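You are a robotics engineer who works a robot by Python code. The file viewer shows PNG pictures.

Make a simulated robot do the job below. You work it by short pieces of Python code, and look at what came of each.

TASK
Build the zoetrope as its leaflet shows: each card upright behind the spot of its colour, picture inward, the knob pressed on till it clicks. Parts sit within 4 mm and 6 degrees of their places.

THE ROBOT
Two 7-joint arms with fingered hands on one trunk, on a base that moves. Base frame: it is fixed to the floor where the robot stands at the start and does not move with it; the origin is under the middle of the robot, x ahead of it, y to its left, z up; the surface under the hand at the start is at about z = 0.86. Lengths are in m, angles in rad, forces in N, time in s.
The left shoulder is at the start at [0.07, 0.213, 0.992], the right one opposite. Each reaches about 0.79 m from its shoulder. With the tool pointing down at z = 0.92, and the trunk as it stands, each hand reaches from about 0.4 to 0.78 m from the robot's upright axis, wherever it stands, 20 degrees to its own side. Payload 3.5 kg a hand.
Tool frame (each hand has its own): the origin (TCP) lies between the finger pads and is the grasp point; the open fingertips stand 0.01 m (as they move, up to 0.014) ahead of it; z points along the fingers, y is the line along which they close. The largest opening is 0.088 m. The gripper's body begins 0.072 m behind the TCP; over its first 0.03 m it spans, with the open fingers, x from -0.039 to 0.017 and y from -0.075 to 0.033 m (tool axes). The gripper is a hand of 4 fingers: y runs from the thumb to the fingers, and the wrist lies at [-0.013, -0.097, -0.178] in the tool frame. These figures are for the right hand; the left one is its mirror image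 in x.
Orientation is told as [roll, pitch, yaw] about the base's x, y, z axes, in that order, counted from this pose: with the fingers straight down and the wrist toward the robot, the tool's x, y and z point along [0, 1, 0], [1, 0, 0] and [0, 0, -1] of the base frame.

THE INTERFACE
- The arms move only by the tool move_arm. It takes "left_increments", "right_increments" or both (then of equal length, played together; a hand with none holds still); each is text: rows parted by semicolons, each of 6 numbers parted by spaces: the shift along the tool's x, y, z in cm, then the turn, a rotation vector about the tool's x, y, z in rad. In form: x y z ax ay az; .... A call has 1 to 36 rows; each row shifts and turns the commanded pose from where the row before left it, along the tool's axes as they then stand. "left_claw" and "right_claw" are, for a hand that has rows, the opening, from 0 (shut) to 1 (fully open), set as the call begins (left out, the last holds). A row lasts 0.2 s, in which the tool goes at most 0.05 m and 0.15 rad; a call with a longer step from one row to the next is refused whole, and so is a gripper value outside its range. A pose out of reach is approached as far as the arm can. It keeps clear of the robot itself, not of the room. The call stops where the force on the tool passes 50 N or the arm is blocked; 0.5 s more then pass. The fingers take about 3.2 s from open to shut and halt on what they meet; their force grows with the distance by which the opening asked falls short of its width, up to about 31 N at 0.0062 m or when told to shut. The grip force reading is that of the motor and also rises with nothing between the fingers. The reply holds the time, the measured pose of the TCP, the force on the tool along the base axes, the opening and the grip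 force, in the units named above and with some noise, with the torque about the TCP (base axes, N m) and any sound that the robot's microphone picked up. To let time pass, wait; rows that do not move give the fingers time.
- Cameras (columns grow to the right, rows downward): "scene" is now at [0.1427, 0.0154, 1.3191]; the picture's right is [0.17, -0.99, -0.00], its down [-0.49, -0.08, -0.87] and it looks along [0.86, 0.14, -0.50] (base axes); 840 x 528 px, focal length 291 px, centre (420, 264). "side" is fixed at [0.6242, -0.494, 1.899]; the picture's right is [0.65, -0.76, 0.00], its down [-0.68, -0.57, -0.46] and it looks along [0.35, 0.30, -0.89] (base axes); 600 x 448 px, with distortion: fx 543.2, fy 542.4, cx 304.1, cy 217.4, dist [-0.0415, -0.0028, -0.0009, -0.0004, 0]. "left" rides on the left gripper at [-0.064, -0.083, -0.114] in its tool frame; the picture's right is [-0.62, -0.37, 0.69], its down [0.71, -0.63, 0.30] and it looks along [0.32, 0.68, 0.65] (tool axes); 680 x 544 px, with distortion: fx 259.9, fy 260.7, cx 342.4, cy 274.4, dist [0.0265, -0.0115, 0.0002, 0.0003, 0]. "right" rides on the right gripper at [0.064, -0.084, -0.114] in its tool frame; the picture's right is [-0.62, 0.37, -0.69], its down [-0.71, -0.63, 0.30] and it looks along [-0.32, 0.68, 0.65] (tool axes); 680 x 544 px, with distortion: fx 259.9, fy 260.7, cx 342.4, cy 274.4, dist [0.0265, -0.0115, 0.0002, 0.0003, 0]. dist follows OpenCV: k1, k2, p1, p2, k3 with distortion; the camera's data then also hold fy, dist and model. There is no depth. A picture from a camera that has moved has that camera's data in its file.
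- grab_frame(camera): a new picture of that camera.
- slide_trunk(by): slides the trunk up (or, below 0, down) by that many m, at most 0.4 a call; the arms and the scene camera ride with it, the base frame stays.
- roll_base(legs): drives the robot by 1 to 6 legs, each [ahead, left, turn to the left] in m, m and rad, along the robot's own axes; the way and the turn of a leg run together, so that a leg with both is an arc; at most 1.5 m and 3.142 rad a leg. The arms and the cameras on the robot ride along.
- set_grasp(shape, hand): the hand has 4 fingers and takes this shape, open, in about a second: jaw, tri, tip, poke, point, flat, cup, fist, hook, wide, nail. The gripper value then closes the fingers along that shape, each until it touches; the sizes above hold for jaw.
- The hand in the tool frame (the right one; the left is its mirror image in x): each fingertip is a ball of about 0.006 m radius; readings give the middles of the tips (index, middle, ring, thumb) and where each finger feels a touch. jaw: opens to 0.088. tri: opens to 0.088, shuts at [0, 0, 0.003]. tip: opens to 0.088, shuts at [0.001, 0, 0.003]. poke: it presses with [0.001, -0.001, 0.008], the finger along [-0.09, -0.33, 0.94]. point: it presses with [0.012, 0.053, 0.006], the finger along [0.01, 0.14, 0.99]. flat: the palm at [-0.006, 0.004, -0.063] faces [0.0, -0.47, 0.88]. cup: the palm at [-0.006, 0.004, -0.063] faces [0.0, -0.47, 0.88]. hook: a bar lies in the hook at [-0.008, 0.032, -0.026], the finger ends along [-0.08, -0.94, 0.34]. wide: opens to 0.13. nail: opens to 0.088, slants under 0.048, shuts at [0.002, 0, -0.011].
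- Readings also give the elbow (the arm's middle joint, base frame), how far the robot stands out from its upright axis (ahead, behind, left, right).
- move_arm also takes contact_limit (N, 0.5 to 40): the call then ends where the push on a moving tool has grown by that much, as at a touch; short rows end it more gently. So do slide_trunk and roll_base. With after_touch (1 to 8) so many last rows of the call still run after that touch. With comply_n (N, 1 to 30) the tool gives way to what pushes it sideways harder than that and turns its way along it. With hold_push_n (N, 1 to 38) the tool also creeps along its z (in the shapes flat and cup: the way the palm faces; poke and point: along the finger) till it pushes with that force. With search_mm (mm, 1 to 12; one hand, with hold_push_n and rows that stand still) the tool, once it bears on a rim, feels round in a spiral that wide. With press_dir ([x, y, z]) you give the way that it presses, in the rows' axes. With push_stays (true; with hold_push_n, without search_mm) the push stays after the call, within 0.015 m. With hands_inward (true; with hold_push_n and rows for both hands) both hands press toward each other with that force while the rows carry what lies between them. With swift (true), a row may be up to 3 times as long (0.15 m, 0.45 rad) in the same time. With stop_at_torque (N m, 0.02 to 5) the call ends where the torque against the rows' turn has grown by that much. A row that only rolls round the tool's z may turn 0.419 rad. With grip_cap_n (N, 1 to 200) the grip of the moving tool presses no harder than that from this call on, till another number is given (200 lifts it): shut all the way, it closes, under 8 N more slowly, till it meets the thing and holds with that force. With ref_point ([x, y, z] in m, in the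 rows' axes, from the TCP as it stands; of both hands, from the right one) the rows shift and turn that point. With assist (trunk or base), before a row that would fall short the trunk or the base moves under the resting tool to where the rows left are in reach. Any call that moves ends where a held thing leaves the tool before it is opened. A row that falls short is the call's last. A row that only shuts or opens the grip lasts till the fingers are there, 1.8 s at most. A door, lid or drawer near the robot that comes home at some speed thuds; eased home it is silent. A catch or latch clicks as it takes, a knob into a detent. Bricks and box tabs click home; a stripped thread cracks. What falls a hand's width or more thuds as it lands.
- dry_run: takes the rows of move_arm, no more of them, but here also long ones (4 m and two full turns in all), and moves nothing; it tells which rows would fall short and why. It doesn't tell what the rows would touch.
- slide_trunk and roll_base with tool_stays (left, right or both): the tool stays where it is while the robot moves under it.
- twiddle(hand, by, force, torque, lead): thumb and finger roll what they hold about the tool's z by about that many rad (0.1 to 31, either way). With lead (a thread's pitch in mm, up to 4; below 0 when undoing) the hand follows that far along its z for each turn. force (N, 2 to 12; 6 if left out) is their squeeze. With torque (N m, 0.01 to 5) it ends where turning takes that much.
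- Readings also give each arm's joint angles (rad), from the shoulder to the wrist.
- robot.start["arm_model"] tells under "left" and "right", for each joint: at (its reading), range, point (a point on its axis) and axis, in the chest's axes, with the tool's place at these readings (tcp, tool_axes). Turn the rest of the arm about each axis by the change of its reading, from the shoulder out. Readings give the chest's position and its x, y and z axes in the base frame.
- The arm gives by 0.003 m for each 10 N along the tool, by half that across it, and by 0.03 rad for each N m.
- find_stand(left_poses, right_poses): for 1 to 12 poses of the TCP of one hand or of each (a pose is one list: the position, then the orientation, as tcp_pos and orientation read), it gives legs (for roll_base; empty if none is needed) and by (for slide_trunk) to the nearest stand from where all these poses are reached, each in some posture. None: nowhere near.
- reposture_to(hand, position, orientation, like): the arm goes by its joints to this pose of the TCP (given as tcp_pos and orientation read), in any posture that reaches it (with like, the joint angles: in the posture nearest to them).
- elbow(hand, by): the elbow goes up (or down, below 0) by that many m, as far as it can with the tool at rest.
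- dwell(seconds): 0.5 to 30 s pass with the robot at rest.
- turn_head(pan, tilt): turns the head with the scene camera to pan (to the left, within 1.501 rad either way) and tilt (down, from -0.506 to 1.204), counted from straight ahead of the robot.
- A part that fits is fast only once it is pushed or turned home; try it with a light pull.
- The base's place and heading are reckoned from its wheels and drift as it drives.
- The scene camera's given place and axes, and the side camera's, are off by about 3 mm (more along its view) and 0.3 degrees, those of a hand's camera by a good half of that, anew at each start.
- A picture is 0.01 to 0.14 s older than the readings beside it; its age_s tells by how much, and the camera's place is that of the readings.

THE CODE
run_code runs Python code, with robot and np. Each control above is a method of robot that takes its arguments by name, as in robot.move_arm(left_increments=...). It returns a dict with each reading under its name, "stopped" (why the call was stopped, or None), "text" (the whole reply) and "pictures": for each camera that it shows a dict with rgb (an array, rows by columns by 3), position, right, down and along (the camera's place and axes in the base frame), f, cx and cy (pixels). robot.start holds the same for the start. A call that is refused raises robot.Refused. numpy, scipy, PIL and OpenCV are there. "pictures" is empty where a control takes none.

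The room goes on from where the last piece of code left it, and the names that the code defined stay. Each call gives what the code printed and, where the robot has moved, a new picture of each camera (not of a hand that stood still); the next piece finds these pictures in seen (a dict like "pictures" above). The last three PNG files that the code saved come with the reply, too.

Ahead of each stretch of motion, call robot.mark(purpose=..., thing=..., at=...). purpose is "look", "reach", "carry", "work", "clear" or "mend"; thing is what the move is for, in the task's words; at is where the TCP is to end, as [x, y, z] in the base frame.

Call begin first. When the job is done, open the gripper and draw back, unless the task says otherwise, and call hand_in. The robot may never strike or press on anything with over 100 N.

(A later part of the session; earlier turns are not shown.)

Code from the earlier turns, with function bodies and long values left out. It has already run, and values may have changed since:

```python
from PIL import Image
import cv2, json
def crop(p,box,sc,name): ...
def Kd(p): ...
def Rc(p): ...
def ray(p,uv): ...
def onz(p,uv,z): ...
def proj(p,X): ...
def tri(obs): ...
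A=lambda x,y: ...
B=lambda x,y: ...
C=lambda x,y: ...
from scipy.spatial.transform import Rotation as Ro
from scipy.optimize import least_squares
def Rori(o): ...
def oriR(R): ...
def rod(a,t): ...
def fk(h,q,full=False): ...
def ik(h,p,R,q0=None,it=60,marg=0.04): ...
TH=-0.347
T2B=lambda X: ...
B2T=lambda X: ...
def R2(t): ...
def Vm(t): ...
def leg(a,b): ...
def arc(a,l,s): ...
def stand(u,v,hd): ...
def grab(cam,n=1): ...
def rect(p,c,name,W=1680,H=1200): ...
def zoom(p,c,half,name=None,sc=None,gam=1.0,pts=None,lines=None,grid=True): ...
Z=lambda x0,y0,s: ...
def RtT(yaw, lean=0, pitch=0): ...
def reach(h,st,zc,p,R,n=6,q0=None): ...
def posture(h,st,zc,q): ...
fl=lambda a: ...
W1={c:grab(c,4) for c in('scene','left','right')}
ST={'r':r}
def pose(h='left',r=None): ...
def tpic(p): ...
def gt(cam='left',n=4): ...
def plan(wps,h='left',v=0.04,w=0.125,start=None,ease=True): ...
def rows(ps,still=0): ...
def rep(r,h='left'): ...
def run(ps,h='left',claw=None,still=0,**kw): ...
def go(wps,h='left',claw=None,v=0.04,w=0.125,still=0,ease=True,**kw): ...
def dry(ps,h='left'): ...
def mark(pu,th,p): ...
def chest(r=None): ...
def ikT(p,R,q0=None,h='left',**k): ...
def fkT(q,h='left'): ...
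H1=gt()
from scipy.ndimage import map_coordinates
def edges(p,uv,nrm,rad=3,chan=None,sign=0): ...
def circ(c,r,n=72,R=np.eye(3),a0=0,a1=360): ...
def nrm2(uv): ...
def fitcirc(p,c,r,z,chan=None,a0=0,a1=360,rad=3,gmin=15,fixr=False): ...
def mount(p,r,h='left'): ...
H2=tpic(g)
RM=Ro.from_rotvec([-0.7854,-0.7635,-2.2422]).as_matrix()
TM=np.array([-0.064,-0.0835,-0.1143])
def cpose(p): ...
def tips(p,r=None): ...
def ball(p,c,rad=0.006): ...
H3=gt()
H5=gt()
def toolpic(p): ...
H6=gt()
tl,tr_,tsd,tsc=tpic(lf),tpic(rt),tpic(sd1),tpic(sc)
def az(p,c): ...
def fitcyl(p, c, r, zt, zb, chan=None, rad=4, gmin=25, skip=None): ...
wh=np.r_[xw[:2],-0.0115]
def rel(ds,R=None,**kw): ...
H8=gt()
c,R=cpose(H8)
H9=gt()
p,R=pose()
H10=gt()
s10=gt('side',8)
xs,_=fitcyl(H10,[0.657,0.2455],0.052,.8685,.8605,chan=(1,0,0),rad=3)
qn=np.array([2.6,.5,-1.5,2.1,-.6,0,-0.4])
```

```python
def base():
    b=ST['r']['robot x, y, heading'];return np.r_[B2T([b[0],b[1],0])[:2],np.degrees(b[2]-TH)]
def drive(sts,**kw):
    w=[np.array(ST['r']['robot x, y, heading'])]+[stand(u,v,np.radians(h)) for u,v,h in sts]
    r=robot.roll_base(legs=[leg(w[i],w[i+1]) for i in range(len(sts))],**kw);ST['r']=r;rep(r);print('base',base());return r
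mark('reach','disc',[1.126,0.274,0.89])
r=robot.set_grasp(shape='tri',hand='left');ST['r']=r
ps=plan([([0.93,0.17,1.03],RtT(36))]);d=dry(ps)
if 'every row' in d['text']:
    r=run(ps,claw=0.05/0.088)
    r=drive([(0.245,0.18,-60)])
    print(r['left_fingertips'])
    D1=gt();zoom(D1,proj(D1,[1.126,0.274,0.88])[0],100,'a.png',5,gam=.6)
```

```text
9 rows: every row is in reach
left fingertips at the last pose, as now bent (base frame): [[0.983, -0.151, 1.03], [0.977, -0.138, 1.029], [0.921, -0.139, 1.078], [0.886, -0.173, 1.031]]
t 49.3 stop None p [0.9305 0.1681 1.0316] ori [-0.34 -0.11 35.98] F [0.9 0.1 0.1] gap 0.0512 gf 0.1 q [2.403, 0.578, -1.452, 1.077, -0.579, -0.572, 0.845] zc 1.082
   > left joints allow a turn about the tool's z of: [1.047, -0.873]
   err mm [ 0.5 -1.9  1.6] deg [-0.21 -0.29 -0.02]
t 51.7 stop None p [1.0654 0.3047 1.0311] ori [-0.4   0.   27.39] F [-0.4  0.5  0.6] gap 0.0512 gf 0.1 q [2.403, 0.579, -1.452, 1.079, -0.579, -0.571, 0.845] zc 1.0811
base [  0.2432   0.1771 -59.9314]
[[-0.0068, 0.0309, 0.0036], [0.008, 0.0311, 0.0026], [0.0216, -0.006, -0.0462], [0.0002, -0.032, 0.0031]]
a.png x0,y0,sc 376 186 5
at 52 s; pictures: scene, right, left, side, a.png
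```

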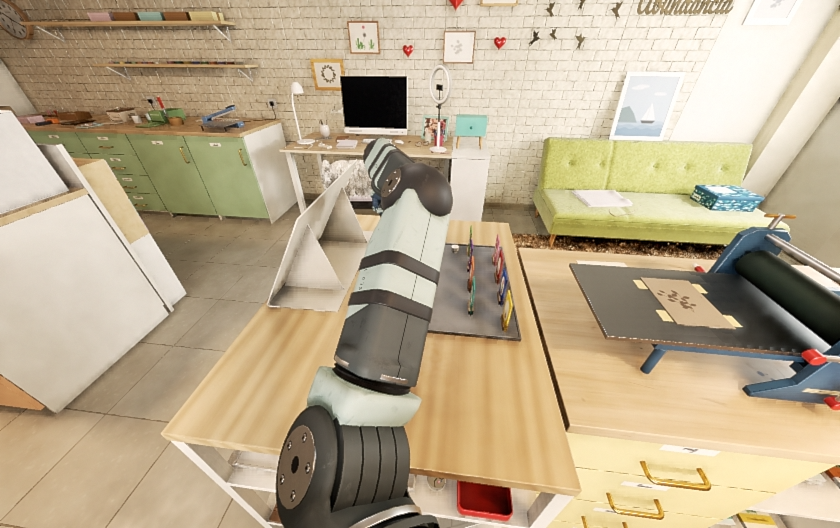

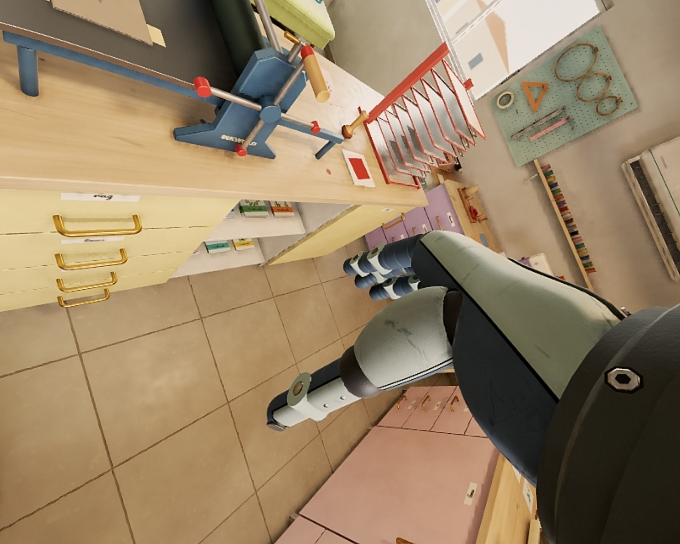

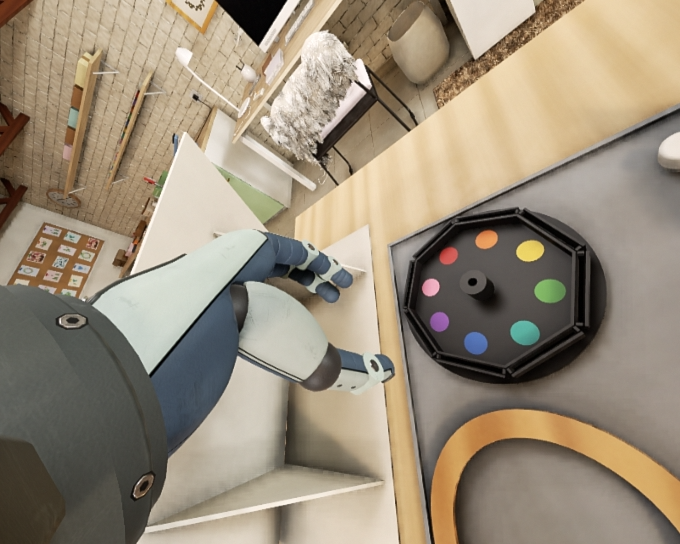

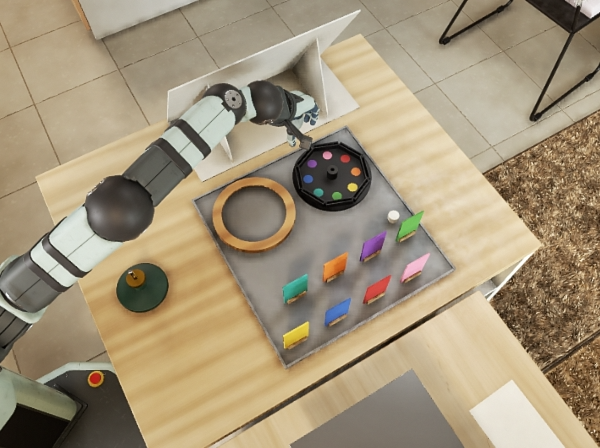

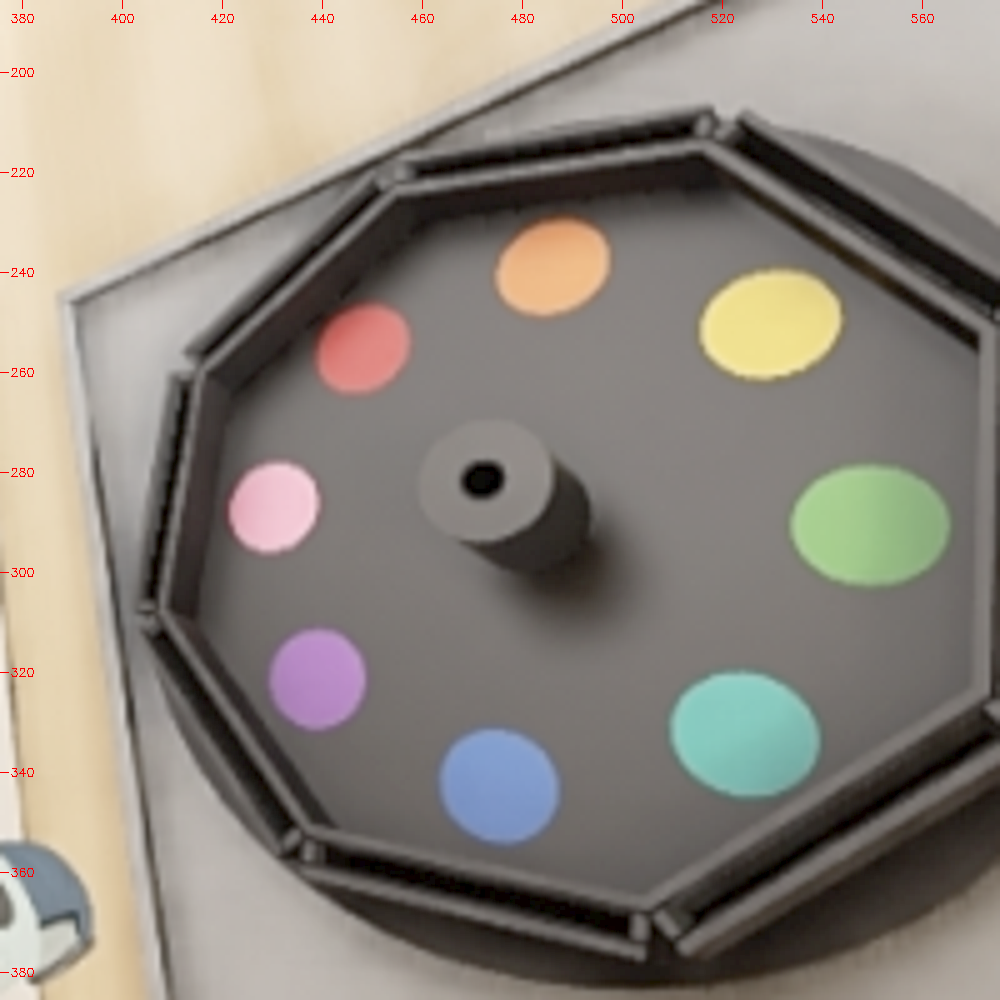

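```python
COL=['yellow','orange','red','pink','purple','blue','teal','green']
RS=0.054
def Rz(d):return Ro.from_euler('z',np.radians(d)).as_matrix()
def spotc(k):return RS*np.array([np.cos(k*np.pi/4),np.sin(k*np.pi/4),0])
def fitdrum(p,c,R,rs=0.011,level=False,use=range(8),rads=(6,3,2,2),gmin=25,fixz=False,quiet=False,mask=None):
    c=np.array(c,float)
    for rad in rads:
        L=[];E=[];N=[]
        for k in use:
            l=circ(spotc(k),rs,41);uv=proj(p,l@R.T+c);n=nrm2(uv)
            if ((uv-uv.mean(0))*n).sum()<0:n=-n
            e,g=edges(p,uv,n,rad,chan=(.4,.4,.4),sign=-1)
            im=p['rgb'].astype(float);sm=lambda X:np.stack([map_coordinates(im[...,j],[X[:,1],X[:,0]],order=1,mode='nearest') for j in range(3)],1)
            ci,co=sm(e-2.5*n),sm(e+2.5*n)
            ok=(g>gmin)&(np.ptp(ci,axis=1)>28)&(np.ptp(co,axis=1)<25)&(co.max(1)<110)&(e[:,0]>2)&(e[:,1]>2)&(e[:,0]<im.shape[1]-3)&(e[:,1]<im.shape[0]-3)
            if mask is not None: ok&=mask(e)
            ok[-1]=False
            L+=[np.c_[np.tile(spotc(k),(41,1)),(l-spotc(k))/rs][ok]];E+=[e[ok]];N+=[n[ok]]
        cnt=[len(x) for x in L];L,E,N=map(np.vstack,(L,E,N))
        def un(x):
            w=x[3:6]*([0,0,1] if level else 1);return c+x[:3]*([1,1,0] if fixz else 1),Ro.from_rotvec(w).as_matrix()@R
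        def res(x):
            cc,RR=un(x);return ((proj(p,(L[:,:3]+L[:,3:]*(rs+x[6]))@RR.T+cc)-E)*N).sum(1)
        s=least_squares(res,np.zeros(7),loss='cauchy',f_scale=0.3 if rad<=2 else 1.,x_scale=[1e-3]*3+[1e-2]*3+[1e-3]);c,R=un(s.x);rs+=s.x[6]
    if not quiet: print('drum',c,np.degrees(Ro.from_matrix(R).as_euler('zyx')[::-1]).round(2),'rs',round(rs,5),'res',np.median(abs(s.fun)).round(3),cnt)
    return c,R
zd=Z(376,186,5)
spx=[zd(*x) for x in [(770,323),(553,267),(363,347),(274,507),(317,679),(499,785),(745,733),(870,524)]]
X=np.array([onz(D1,q,0.875) for q in spx]);c=X.mean(0);a=np.degrees(np.arctan2(*(X[0]-c)[1::-1]));print(c,a,np.linalg.norm(X-c,axis=1))
dc,dR=fitdrum(D1,c,Rz(a));dc,dR=fitdrum(D1,c,Rz(a),level=True)
def ortho(p,c,R,z,half,res,ctr=(0,0),gam=.6):
    if np.isscalar(half):half=(half,half)
    xs=np.arange(-half[0],half[0],res)+ctr[0];ys=np.arange(half[1],-half[1],-res)+ctr[1];XX,YY=np.meshgrid(xs,ys)
    uv=proj(p,np.c_[XX.ravel(),YY.ravel(),np.full(XX.size,z)]@R.T+c).astype(np.float32).reshape(*XX.shape,2)
    return (255*(cv2.remap(p['rgb'],uv,None,cv2.INTER_CUBIC)/255.)**gam).astype(np.uint8)
o,v=ray(D1,zd(483,481));t=((dc-o)[:2]@v[:2])/(v[:2]@v[:2]);print('hub top',o+t*v-dc)
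Image.fromarray(ortho(D1,dc,dR,0.014,0.1,0.0002,gam=.5)).save('a.png')
```

```text
[1.1239 0.2716 0.875 ] -65.68334321548245 [0.0534 0.0533 0.0537 0.0535 0.0537 0.0534 0.0535 0.0535]
drum [1.125  0.2726 0.8719] [  0.39  -0.02 -65.56] rs 0.01054 res 0.062 [40, 40, 40, 40, 40, 40, 40, 40]
drum [1.125  0.2725 0.8721] [ -0.     0.   -65.62] rs 0.01054 res 0.075 [40, 40, 40, 40, 40, 40, 40, 40]
hub top [ 0.     -0.      0.0233]
at 52 s; pictures: a.png
```

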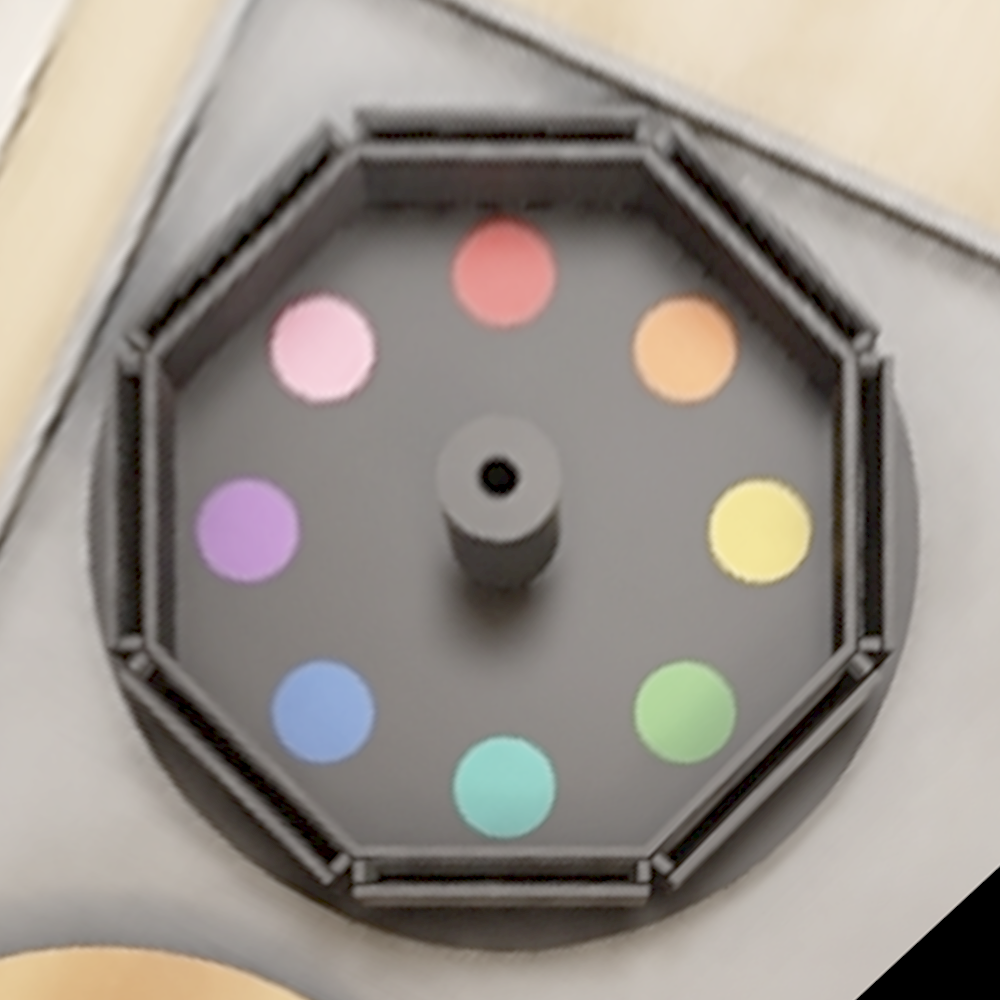

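```python
Rn=RtT(30);GO=np.array([0,0.003,0])
ps=plan([(np.r_[(dc-Rn@GO)[:2]+[-0.008,0.004],0.965],Rn),(np.r_[(dc-Rn@GO)[:2],0.92],Rn)],v=0.03);d=dry(ps+[(ps[-1][0]-[0,0,.035],Rn)])
if 'every row' in d['text']:
    r=run(ps,still=1)
    D2=gt();dc2,dR2=fitdrum(D2,dc,dR);dc2,dR2=fitdrum(D2,dc,dR,level=True)
    c,R=cpose(D2);print(c,R.T@(dc2-c))
    zoom(D2,(365,325),75,'a.png',7,gam=.6,lines=[ball(D2,t) for t in tips(D2)[[0,1,3]]])
```

```text
8 rows: every row is in reach
left fingertips at the last pose, as now bent (base frame): [[1.179, -0.13, 0.883], [1.176, -0.115, 0.883], [1.137, -0.109, 0.932], [1.116, -0.134, 0.883]]
t 53.5 stop None p [1.1222 0.2699 0.9211] ori [-0.11  0.06 30.25] F [ 0.4  0.  -0.2] gap 0.0512 gf 0.2 q [2.061, 0.81, -1.096, 0.707, -0.398, -0.639, 0.976] zc 1.0814
   > left joints allow a turn about the tool's z of: [0.698, -0.349]
   err mm [-0.2 -1.1  1.1] deg [-0.13 -0.01  0.25]
drum [1.1231 0.2715 0.8719] [  0.38  -0.05 -65.59] rs 0.01052 res 0.055 [40, 40, 40, 40, 1, 40, 40, 40]
drum [1.123  0.2714 0.8721] [ -0.    0.  -65.6] rs 0.01052 res 0.099 [40, 40, 40, 40, 1, 40, 40, 40]
[1.1213 0.2708 0.92  ] [-0.0005  0.0018  0.0479]
a.png x0,y0,sc 290 250 7
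at 54 s; pictures: scene, left, side, a.png
```

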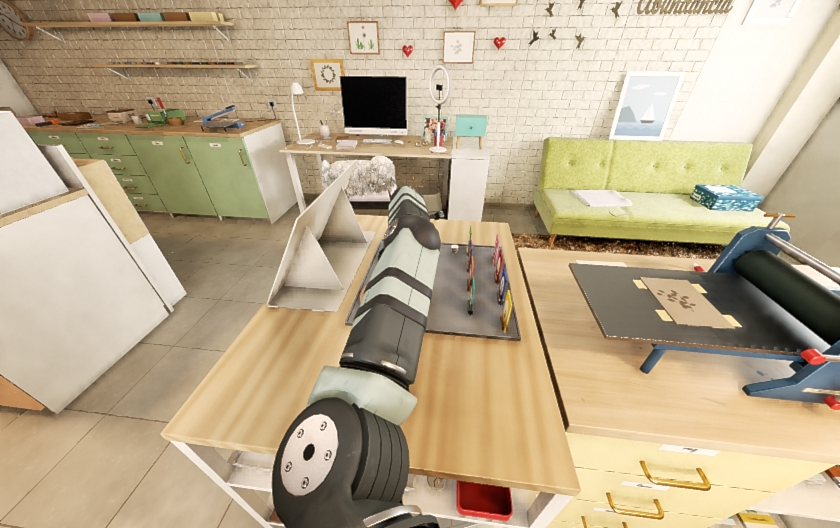

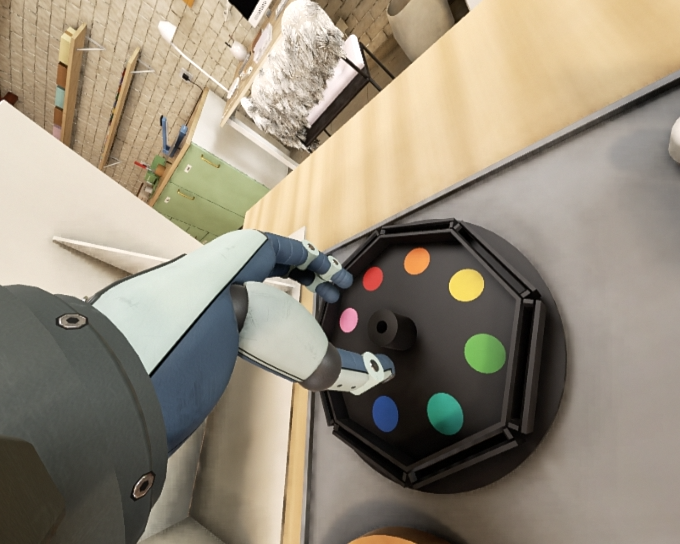

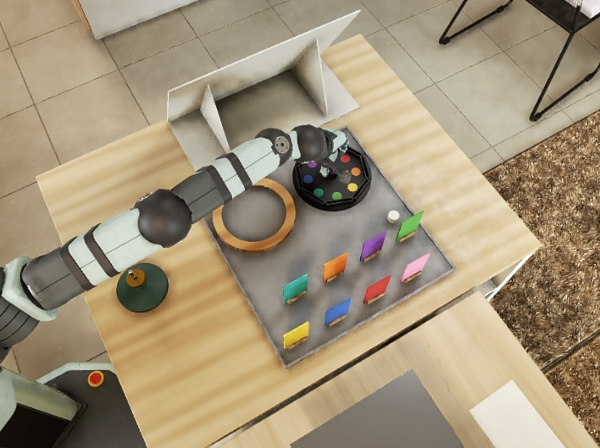

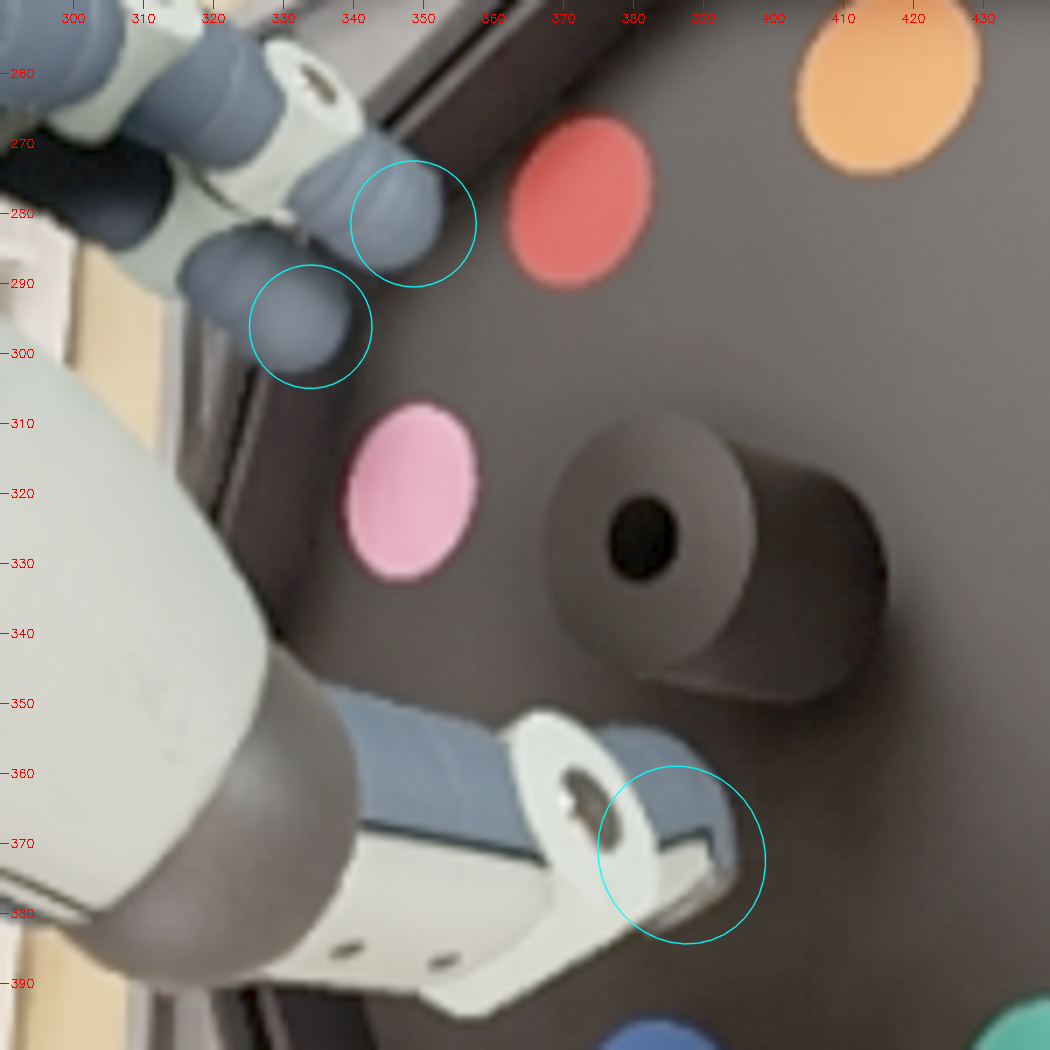

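```python
sift=cv2.SIFT_create(4000,contrastThreshold=0.02)
HM=np.full((544,680),255,np.uint8)
cv2.fillPoly(HM,[np.array([(0,275),(90,283),(180,245),(235,218),(300,228),(358,268),(392,300),(420,400),(415,428),(330,420),(240,385),(175,470),(165,544),(0,544)])],0)
def feats(p):
    g=cv2.resize(cv2.cvtColor(p['rgb'],cv2.COLOR_RGB2GRAY),None,fx=1,fy=1);k,d=sift.detectAndCompute(g,HM);return np.array([x.pt for x in k])-0.25,d
def und(p,uv):
    K,d=Kd(p);xy=cv2.undistortPointsIter(np.array(uv,float)[:,None],K,d,None,None,(3,50,1e-9))[:,0];v=np.c_[xy,np.ones(len(xy))];return v/np.linalg.norm(v,axis=1)[:,None]
V=[tpic(W1['left']),H1,H2,H3,H5,H6,H8,H10,D1,D2];FT=[feats(p) for p in V]
bf=cv2.BFMatcher();PR=[]
for i in range(len(V)):
    for j in range(i+1,len(V)):
        if (i<8)!=(j<8):continue
        m=[a for a,b_ in bf.knnMatch(FT[i][1],FT[j][1],k=2) if a.distance<0.7*b_.distance]
        if len(m)<8:continue
        a=und(V[i],FT[i][0][[x.queryIdx for x in m]]);b_=und(V[j],FT[j][0][[x.trainIdx for x in m]])
        t=V[j]['position']-V[i]['position'];n=np.cross(t,a@Rc(V[i]).T);n/=np.linalg.norm(n,axis=1)[:,None]
        ok=abs((n*(b_@Rc(V[j]).T)).sum(1))*260<5
        if ok.sum()>8:PR.append((i,j,a[ok],b_[ok]))
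print([(i,j,len(a)) for i,j,a,b_ in PR])
def corr(p,x):
    c,R=cpose(p);q=dict(p);q['position']=c+R@(TM+x[:3]);q['right'],q['down'],q['along']=(R@Ro.from_rotvec(x[3:6]).as_matrix()@RM).T;q['tcp']=c;q['Rt']=R;return q
zf=Z(290,250,7);ftp=np.array([zf(381,207),zf(286,311),zf(655,815)]);ftx=np.array(r['left_fingertips'])[[0,1,3]]
def res(x,wf):
    Q=[corr(p,x) for p in V];dp=x[6:].reshape(-1,6);out=[]
    Rs=[Ro.from_rotvec(d[3:]).as_matrix()@Rc(q) for q,d in zip(Q,dp)];Ps=[q['position']+d[:3] for q,d in zip(Q,dp)]
    for i,j,a,b_ in PR:
        t=Ps[j]-Ps[i];A_,B_=a@Rs[i].T,b_@Rs[j].T;n=np.cross(t,A_);n2=np.cross(t,B_)
        e=(n*B_).sum(1)/np.sqrt((n**2).sum(1)+(n2**2).sum(1))*260/0.3
        out.append(np.sign(e)*np.sqrt(np.log1p(e*e)))
    T=dict(D2);T['position']=TM+x[:3];T['right'],T['down'],T['along']=(Ro.from_rotvec(x[3:6]).as_matrix()@RM).T
    out+=[wf*((proj(T,ftx)-ftp)*[[1],[1],[.4]]).ravel(),(dp[:,:3]/5e-4).ravel(),(dp[:,3:]/5e-4).ravel(),x[:3]/2.5e-3,x[3:6]/5e-3]
    return np.concatenate(out)
for wf in (0,1.5):
    s=least_squares(res,np.zeros(6+6*len(V)),args=(wf,),x_scale=1e-3,max_nfev=25);cov=np.linalg.inv(s.jac.T@s.jac)
    print(wf,s.x[:3]*1e3,np.degrees(s.x[3:6]),np.sqrt(np.diag(cov))[:6]*1e3);CAL=s.x[:6].copy()
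print((s.x[6:].reshape(-1,6)*1e3).round(1))
for p in (D1,D2): fitdrum(corr(p,CAL),dc,dR)
for p in (H5,H6,H8,H10): print(fitcyl(corr(p,CAL),[0.656,0.243],0.052,.8685,.8605,chan=(1,0,0),rad=5))
```

```text
[(1, 2, 126), (1, 3, 81), (2, 3, 168), (2, 4, 18), (3, 4, 10), (4, 5, 21), (4, 6, 11), (4, 7, 72), (5, 6, 205), (5, 7, 120), (6, 7, 100), (8, 9, 71)]
0 [-1.5192 -2.5185 -0.3465] [ 0.193  -0.3992  0.4066] [1.0888 0.9759 2.4929 2.2841 1.4479 3.3672]
1.5 [-0.1417 -3.2951 -0.0551] [ 0.1882 -0.4276  0.2111] [0.6904 0.7288 0.8998 2.255  1.4089 2.267 ]
[[-0.  -0.   0.  -0.  -0.   0. ]
 [-0.6 -0.  -0.  -0.1  0.2  0.2]
 [ 0.6  0.6  0.  -0.1 -0.2  0.6]
 [-0.2 -0.5 -0.2  0.2  0.1 -0.7]
 [-0.3 -0.5  0.1 -0.1 -0.3  0.3]
 [ 0.1  0.   0.1  0.1  0.1 -1.2]
 [ 0.1  0.4  0.   0.2  0.   0.3]
 [ 0.2 -0.  -0.  -0.2  0.1  0.5]
 [-0.6 -0.3 -0.2  0.1  0.3 -0.1]
 [ 0.6  0.3  0.2 -0.1 -0.2  0.1]]
drum [1.1225 0.2683 0.8715] [ -0.08  -0.05 -65.77] rs 0.01054 res 0.062 [40, 40, 40, 40, 40, 40, 40, 40]
drum [1.1208 0.2682 0.8712] [ -0.09  -0.1  -65.8 ] rs 0.01052 res 0.055 [40, 40, 40, 40, 1, 40, 40, 40]
(array([0.6546, 0.2412, 0.0518]), 0.063)
(array([0.6552, 0.2409, 0.0517]), 0.086)
(array([0.6553, 0.2416, 0.052 ]), 0.091)
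(array([0.655 , 0.2407, 0.0518]), 0.074)
at 54 s; pictures: none, as the robot has not moved
```

```python
cpose0=cpose
def cpose(p): return (p['tcp'],p['Rt']) if 'tcp' in p else cpose0(p)
def gt(cam='left',n=4):
    p=tpic(grab(cam,n));return corr(p,CAL) if cam=='left' else p
def toolpic(p):
    q=dict(p);q['position']=TM+CAL[:3];q['right'],q['down'],q['along']=(Ro.from_rotvec(CAL[3:]).as_matrix()@RM).T;q['tcp']=np.zeros(3);q['Rt']=np.eye(3);return q
r=rel([[-0.0005,-0.0026,-0.010],[0,0,-0.012],[0,0,-0.007],[0,0,-0.003]],R=RtT(30))
D3=gt();dc3,dR3=fitdrum(D3,[1.1208,0.2682,0.8713],dR);c,R=cpose(D3);e=R.T@(dc3-c);print(e)
if np.linalg.norm(e[:2])<0.002:
    r=run([pose()],claw=0,still=1,grip_cap_n=18);print(r['left_fingertips'])
    D4=gt();dc4,dR4=fitdrum(D4,dc3,dR3);c,R=cpose(D4);print(R.T@(dc4-c))
```

```text
t 54.8 stop None p [1.1214 0.2665 0.8879] ori [ 0.    0.17 29.85] F [ 0.7 -0.4  0.4] gap 0.0512 gf 0.0 q [1.981, 0.82, -1.038, 0.716, -0.377, -0.583, 0.983] zc 1.0814
   > left joints allow a turn about the tool's z of: [0.698, -0.349]
   err mm [-0.3 -0.9 -1.2] deg [-0.09  0.15 -0.15]
drum [1.1206 0.268  0.8715] [ -0.1   -0.03 -65.73] rs 0.01051 res 0.073 [40, 40, 20, 26, 0, 39, 38, 40]
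[ 0.0002 -0.0001  0.0165]
t 57.5 stop None p [1.1216 0.2664 0.8878] ori [ 0.    0.17 29.85] F [ 0.4 -1.2  0.2] gap 0.0142 gf 18.2 q [1.981, 0.819, -1.038, 0.716, -0.377, -0.581, 0.983] zc 1.0814
   > left_mean force: [-0.05, 0.01, 0.22]
   > left_touch: [[-0.0052, 0.0094, 0.0034], [0.0081, 0.0102, 0.0029], -, [-0.0002, -0.0116, 0.0019]]
   > right_mean force: [-0.12, -0.13, -0.12]
   > left joints allow a turn about the tool's z of: [0.698, -0.349]
[[-0.0074, 0.0119, 0.0027], [0.0091, 0.0127, 0.0025], [0.0212, -0.0064, -0.0523], [-0.0015, -0.0162, 0.0022]]
drum [1.1205 0.2692 0.8712] [ -0.11  -0.04 -65.83] rs 0.01051 res 0.061 [40, 40, 24, 9, 11, 40, 40, 40]
[0.0013 0.0002 0.0166]
at 58 s; pictures: scene, left, side
```

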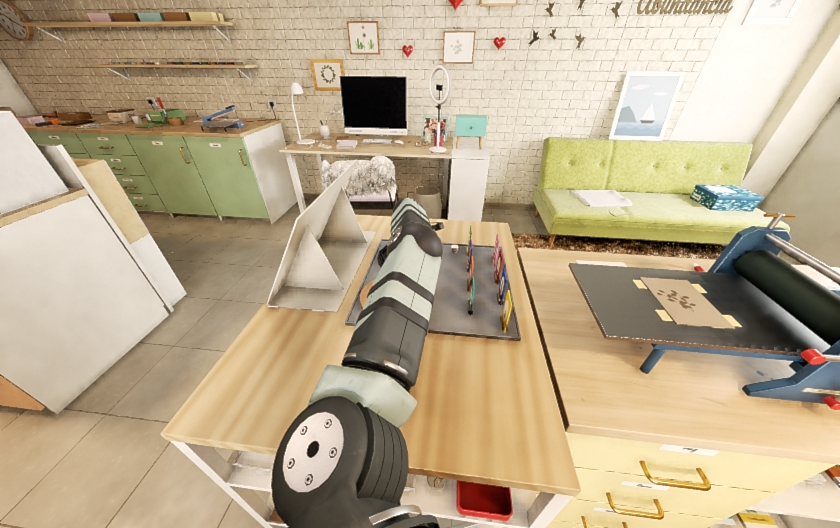

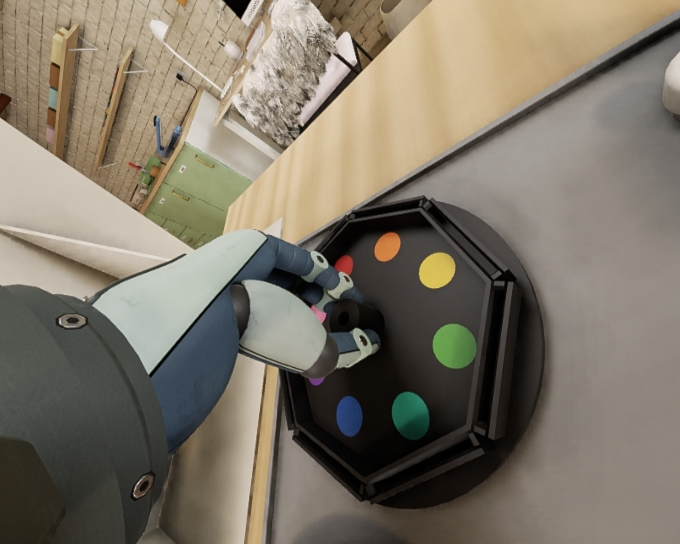

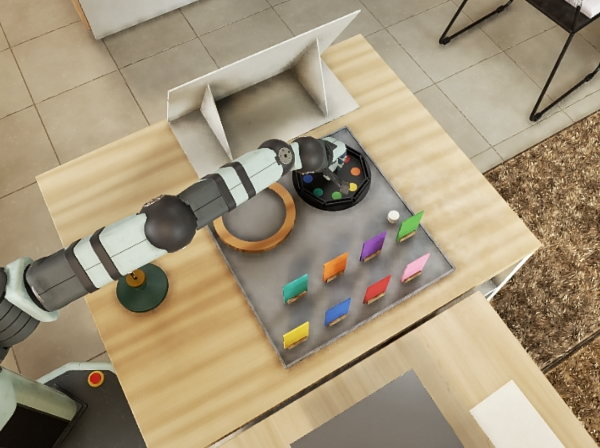

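```python
mark('carry','disc',[0.655,0.241,0.94])
p,R=pose()
ps=plan([(p+[-0.003,0,0.045],R),([1.06,0.258,0.985],RtT(20)),([0.965,0.245,1.0],RtT(0))],v=0.03);d=dry(ps)
def drumtool(p,c,R,**k):
    return fitdrum(toolpic(p),c,R,**k)
c,R=cpose(D4);tc,tR=drumtool(D4,R.T@(dc4-c),R.T@dR4)
if 'every row' in d['text']:
    r=run(ps)
    D5=gt();tc,tR=drumtool(D5,tc,tR)
    if r['stopped'] is None and abs(tc[2]-0.0166)<0.002:
        r=drive([(0.05,0.18,-60)])
        D6=gt();tc,tR=drumtool(D6,tc,tR)
```

```text
10 rows: every row is in reach
left fingertips at the last pose, as now bent (base frame): [[1.0, -0.108, 0.997], [1.005, -0.093, 0.997], [0.992, -0.076, 1.053], [0.975, -0.093, 0.998]]
drum [0.0013 0.0002 0.0166] [179.91   0.2  174.34] rs 0.01051 res 0.061 [40, 40, 24, 9, 11, 40, 40, 40]
t 60.1 stop None p [0.9649 0.2461 1.0014] ori [ 0.29 -0.17  0.  ] F [-0.4  0.4 -1.9] gap 0.0141 gf 17.4 q [2.398, 0.284, -1.553, 1.717, -0.853, -0.126, 0.328] zc 1.081
   > left_touch: [[-0.0047, 0.009, 0.0029], [0.008, 0.0092, 0.0031], -, [0.0014, -0.0126, 0.002]]
   > left joints allow a turn about the tool's z of: [1.222, -2.443]
   err mm [-0.1  1.1  1.4] deg [ 0.29 -0.17  0.  ]
drum [0.0018 0.0002 0.0167] [-179.39   -0.7   173.21] rs 0.01051 res 0.055 [40, 40, 25, 8, 8, 40, 40, 35]
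t 62.3 stop None p [0.7709 0.243  1.0004] ori [ 0.4  -0.17 -0.11] F [ 0.5 -0.8 -2.1] gap 0.014 gf 17.8 q [2.4, 0.286, -1.552, 1.714, -0.852, -0.127, 0.33] zc 1.0821
   > left_touch: [[-0.0053, 0.0087, 0.003], [0.0077, 0.0092, 0.0026], -, [0.0016, -0.0118, 0.0013]]
base [  0.0479   0.179  -60.1033]
drum [0.0021 0.0001 0.0167] [-179.56   -0.52  172.39] rs 0.01051 res 0.062 [40, 40, 26, 9, 5, 40, 40, 37]
at 62 s; pictures: scene, right, left, side
```

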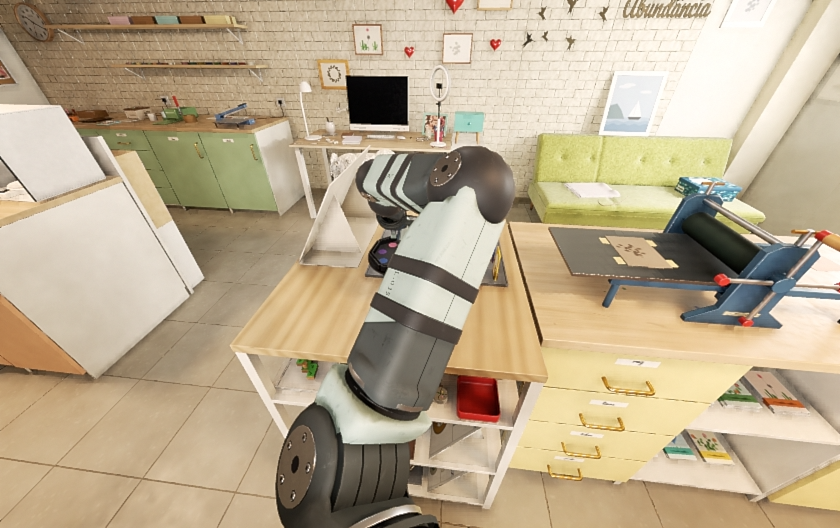

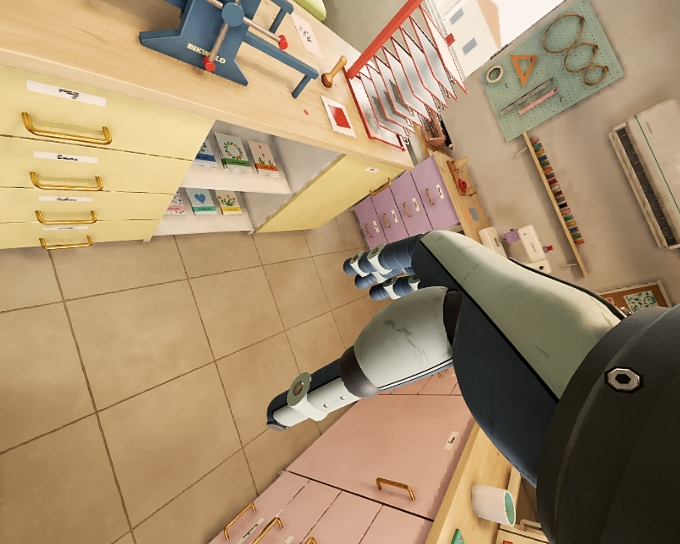

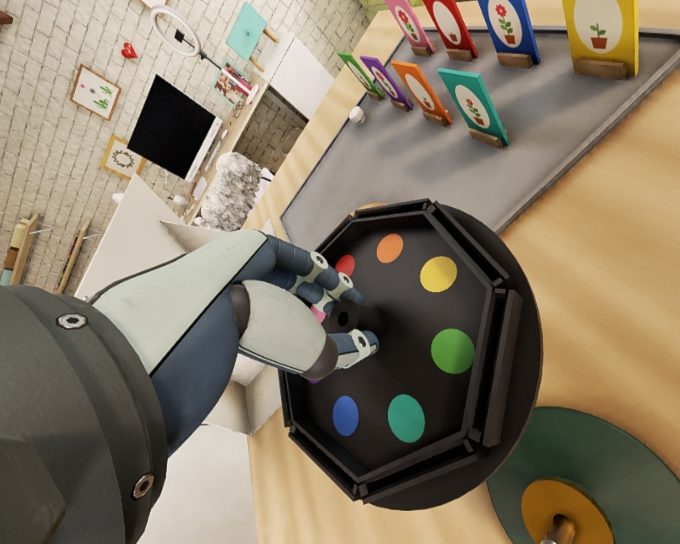

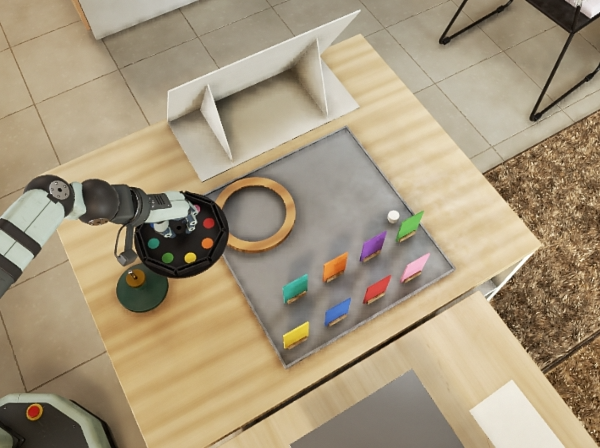

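```python
H10c=corr(H10,CAL);print('ref',fitcirc(H10c,[0.655,0.2407],0.018,0.916,chan=(1,0,0),rad=3),onz(H10c,(408.8,358.2),0.952))
def fitc2(p,c,r,z,chan=None,a0=0,a1=360,rads=(6,3,2),gmin=15,fixr=False,mask=None,n=72,sign=0):
    x=np.r_[c[:2],r];Hh,Ww=p['rgb'].shape[:2]
    for rad in rads:
        uv=proj(p,circ([*x[:2],z],x[2],n,a0=a0,a1=a1));nn=nrm2(uv)
        if ((uv-proj(p,[*x[:2],z]))*nn).sum()<0:nn=-nn
        e,g=edges(p,uv,nn,rad,chan,sign)
        ok=(g>gmin)&(uv[:,0]>3)&(uv[:,1]>3)&(uv[:,0]<Ww-4)&(uv[:,1]<Hh-4)
        if mask is not None:ok&=mask(e)
        X=np.array([onz(p,q,z) for q in e[ok]])[:,:2]
        s=least_squares(lambda x:np.r_[np.linalg.norm(X-x[:2],axis=1)-(r if fixr else x[2]),1e-3*(x[2]-r)],x,loss='cauchy',f_scale=2e-4 if rad<4 else 1e-3,x_scale=1e-3,xtol=1e-12,ftol=1e-12,gtol=1e-14);x=s.x
    return x,round(float(np.median(abs(s.fun))*1e3),3),int(ok.sum())
c0=onz(D6,(568,522),0.916);print(c0)
xw=fitc2(D6,c0,0.018,0.916,chan=(1,0,0),sign=-1);print(xw)
xf=fitc2(D6,xw[0],0.052,0.8685,chan=(1,0,0),sign=1,a0=-70,a1=130,fixr=True,mask=lambda e:(e[:,0]>545)|(e[:,1]>492));print(xf)
PIN=xw[0][:2]
def lev(R):
    n=R[:,2];a=np.cross(n,[0,0,1]);return Ro.from_rotvec(a).as_matrix()
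Rn=RtT(-40);Rn=lev(Rn@tR)@Rn
c,R=cpose(D6);pm=(c+pose()[0])/2
pt=np.r_[PIN,0.9655]-Rn@tc+(pm-c)
ps=plan([(pt+[0.02,0,0.014],RtT(-33)),(pt,Rn)],v=0.03,w=0.11,start=(pm,pose()[1]));d=dry(ps+[(pt-[0,0,.045],Rn)])
if 'every row' in d['text'] and np.linalg.norm(PIN-[0.655,0.241])<0.008:
    r=run(ps,still=1)
    D7=gt();tc,tR=drumtool(D7,tc,tR);c,R=cpose(D7);print(c+R@tc)
    s7=gt('side',10);D7s=gt('scene',8)
    zoom(s7,(128,270),55,'a.png',9,gam=.6);zoom(D7s,proj(D7s,[*PIN,0.92])[0],55,'b.png',9,gam=.6)
```

```text
ref (array([0.6554, 0.2415, 0.0182]), 7.84112913976183e-05) [0.6554 0.2422 0.952 ]
[0.6542 0.24   0.916 ]
(array([0.6541, 0.2427, 0.0181]), 0.039, 44)
(array([0.6538, 0.2421, 0.052 ]), 0.076, 25)
9 rows: every row is in reach
left fingertips at the last pose, as now bent (base frame): [[0.696, -0.01, 0.933], [0.71, -0.002, 0.933], [0.713, 0.018, 0.991], [0.689, 0.018, 0.934]]
t 65.1 stop None p [0.6549 0.2413 0.9817] ori [ -0.29  -0.69 -39.82] F [-0.6 -0.  -1.1] gap 0.014 gf 18.0 q [2.651, 0.34, -1.703, 2.049, -1.208, -0.195, -0.639] zc 1.0822
   > left_touch: [[-0.0053, 0.0088, 0.0034], [0.0075, 0.0088, 0.0032], -, [0.0017, -0.0122, 0.0015]]
   > left joints allow a turn about the tool's z of: [1.222, -4.363]
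   err mm [1.8 0.5 0.1] deg [ 0.02 -0.34  0.18]
drum [0.0022 0.0001 0.0167] [-179.59   -0.59  171.92] rs 0.01052 res 0.068 [40, 40, 28, 9, 4, 40, 40, 40]
[0.6542 0.2444 0.9641]
a.png x0,y0,sc 73 215 9
b.png x0,y0,sc 344 252 9
at 65 s; pictures: scene, left, side, a.png, b.png
```

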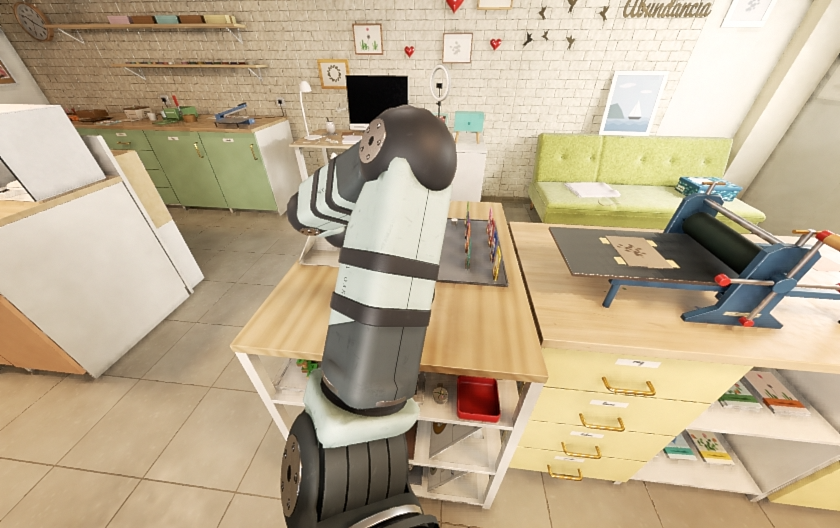

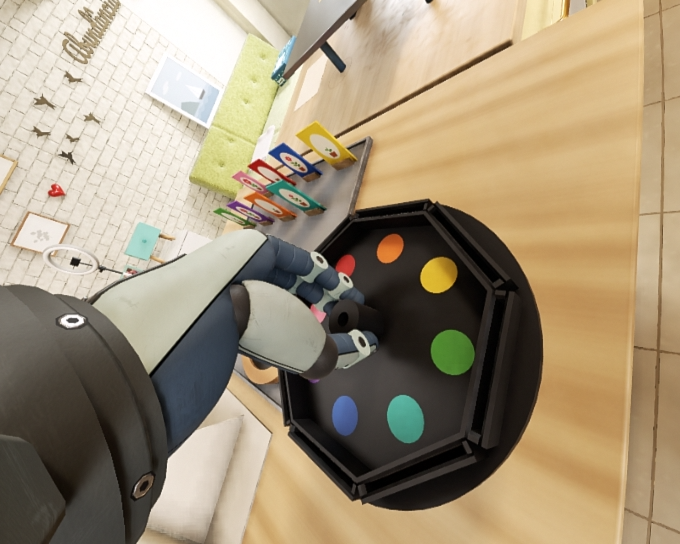

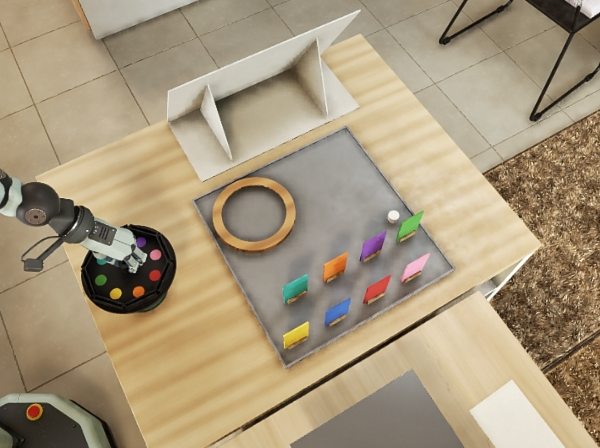

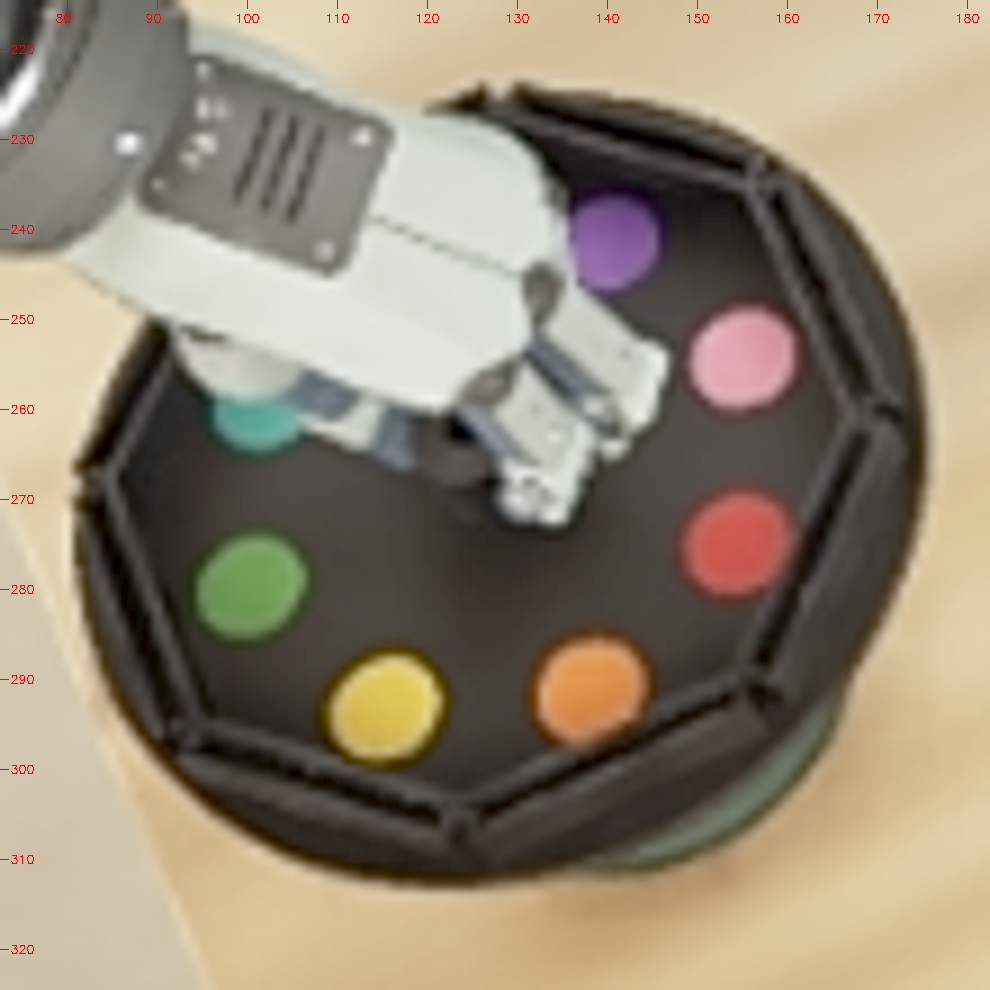

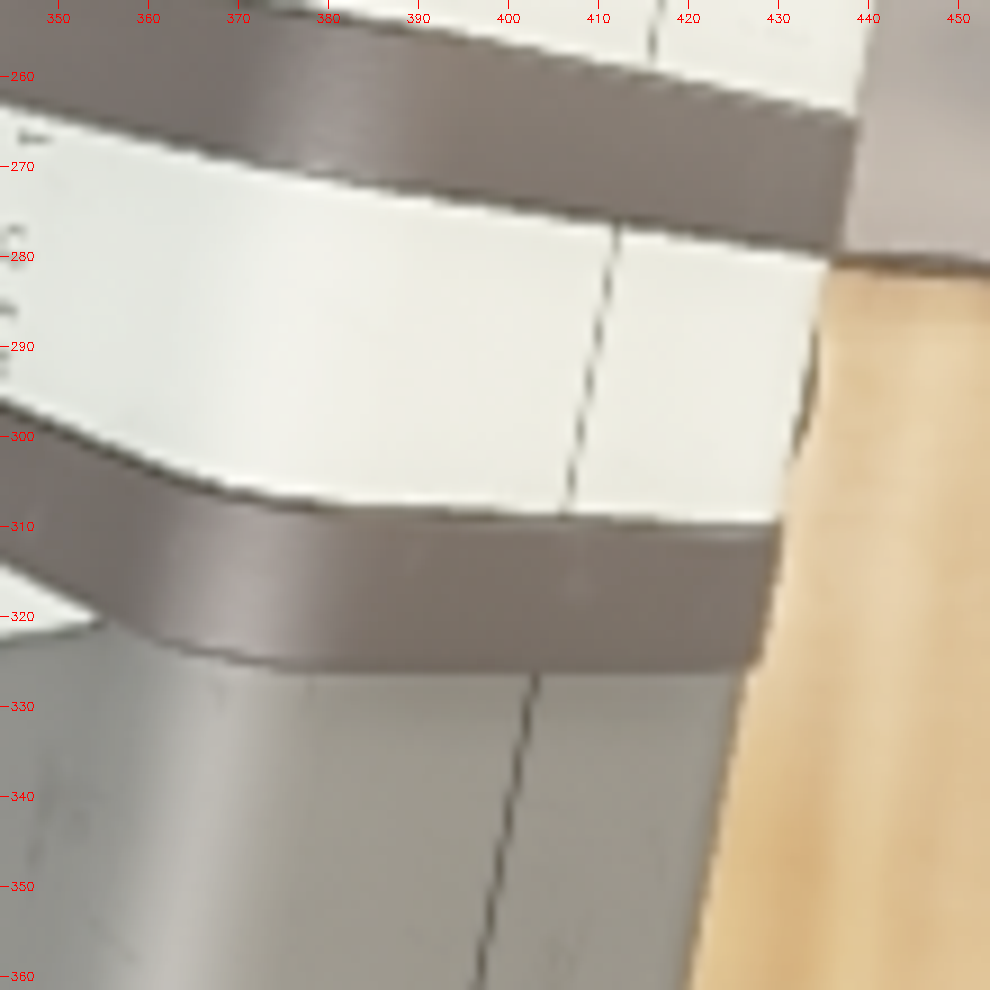

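```python
c,R=cpose(D7);pm=(c+pose()[0])/2;dw=pm+R@tc;print('arm',dw,np.degrees((R@tR)[:2,2]))
c0=onz(s7,(127,267),dw[2])
cs,Rs_=fitdrum(s7,c0,R@tR,level=True,fixz=True,use=[0,1,2,3,4,7],rads=(2,1.5,1.5))
print('washer side',fitc2(s10,[0.6595,0.2406],0.018,0.9163,chan=(1,0,-1),sign=-1,rads=(1.5,1.5,1.5),a0=20,a1=190,fixr=True),'pin',onz(tsd,(129.6,270.3),0.9525),'foot',fitcyl(s10,[0.6595,0.2406],0.052,.868,.86,chan=(1,0,0),rad=2))
```

```text
arm [0.6553 0.2436 0.9646] [-0.1169 -0.1249]
drum [0.6607 0.2426 0.9646] [   0.13   -0.11 -136.58] rs 0.01065 res 0.081 [40, 40, 40, 40, 31, 40]
washer side (array([0.6597, 0.2406, 0.018 ]), 0.084, 72) pin [0.6597 0.241  0.9525] foot (array([0.6595, 0.2406, 0.0518]), 0.144)
at 65 s; pictures: none, as the robot has not moved
```

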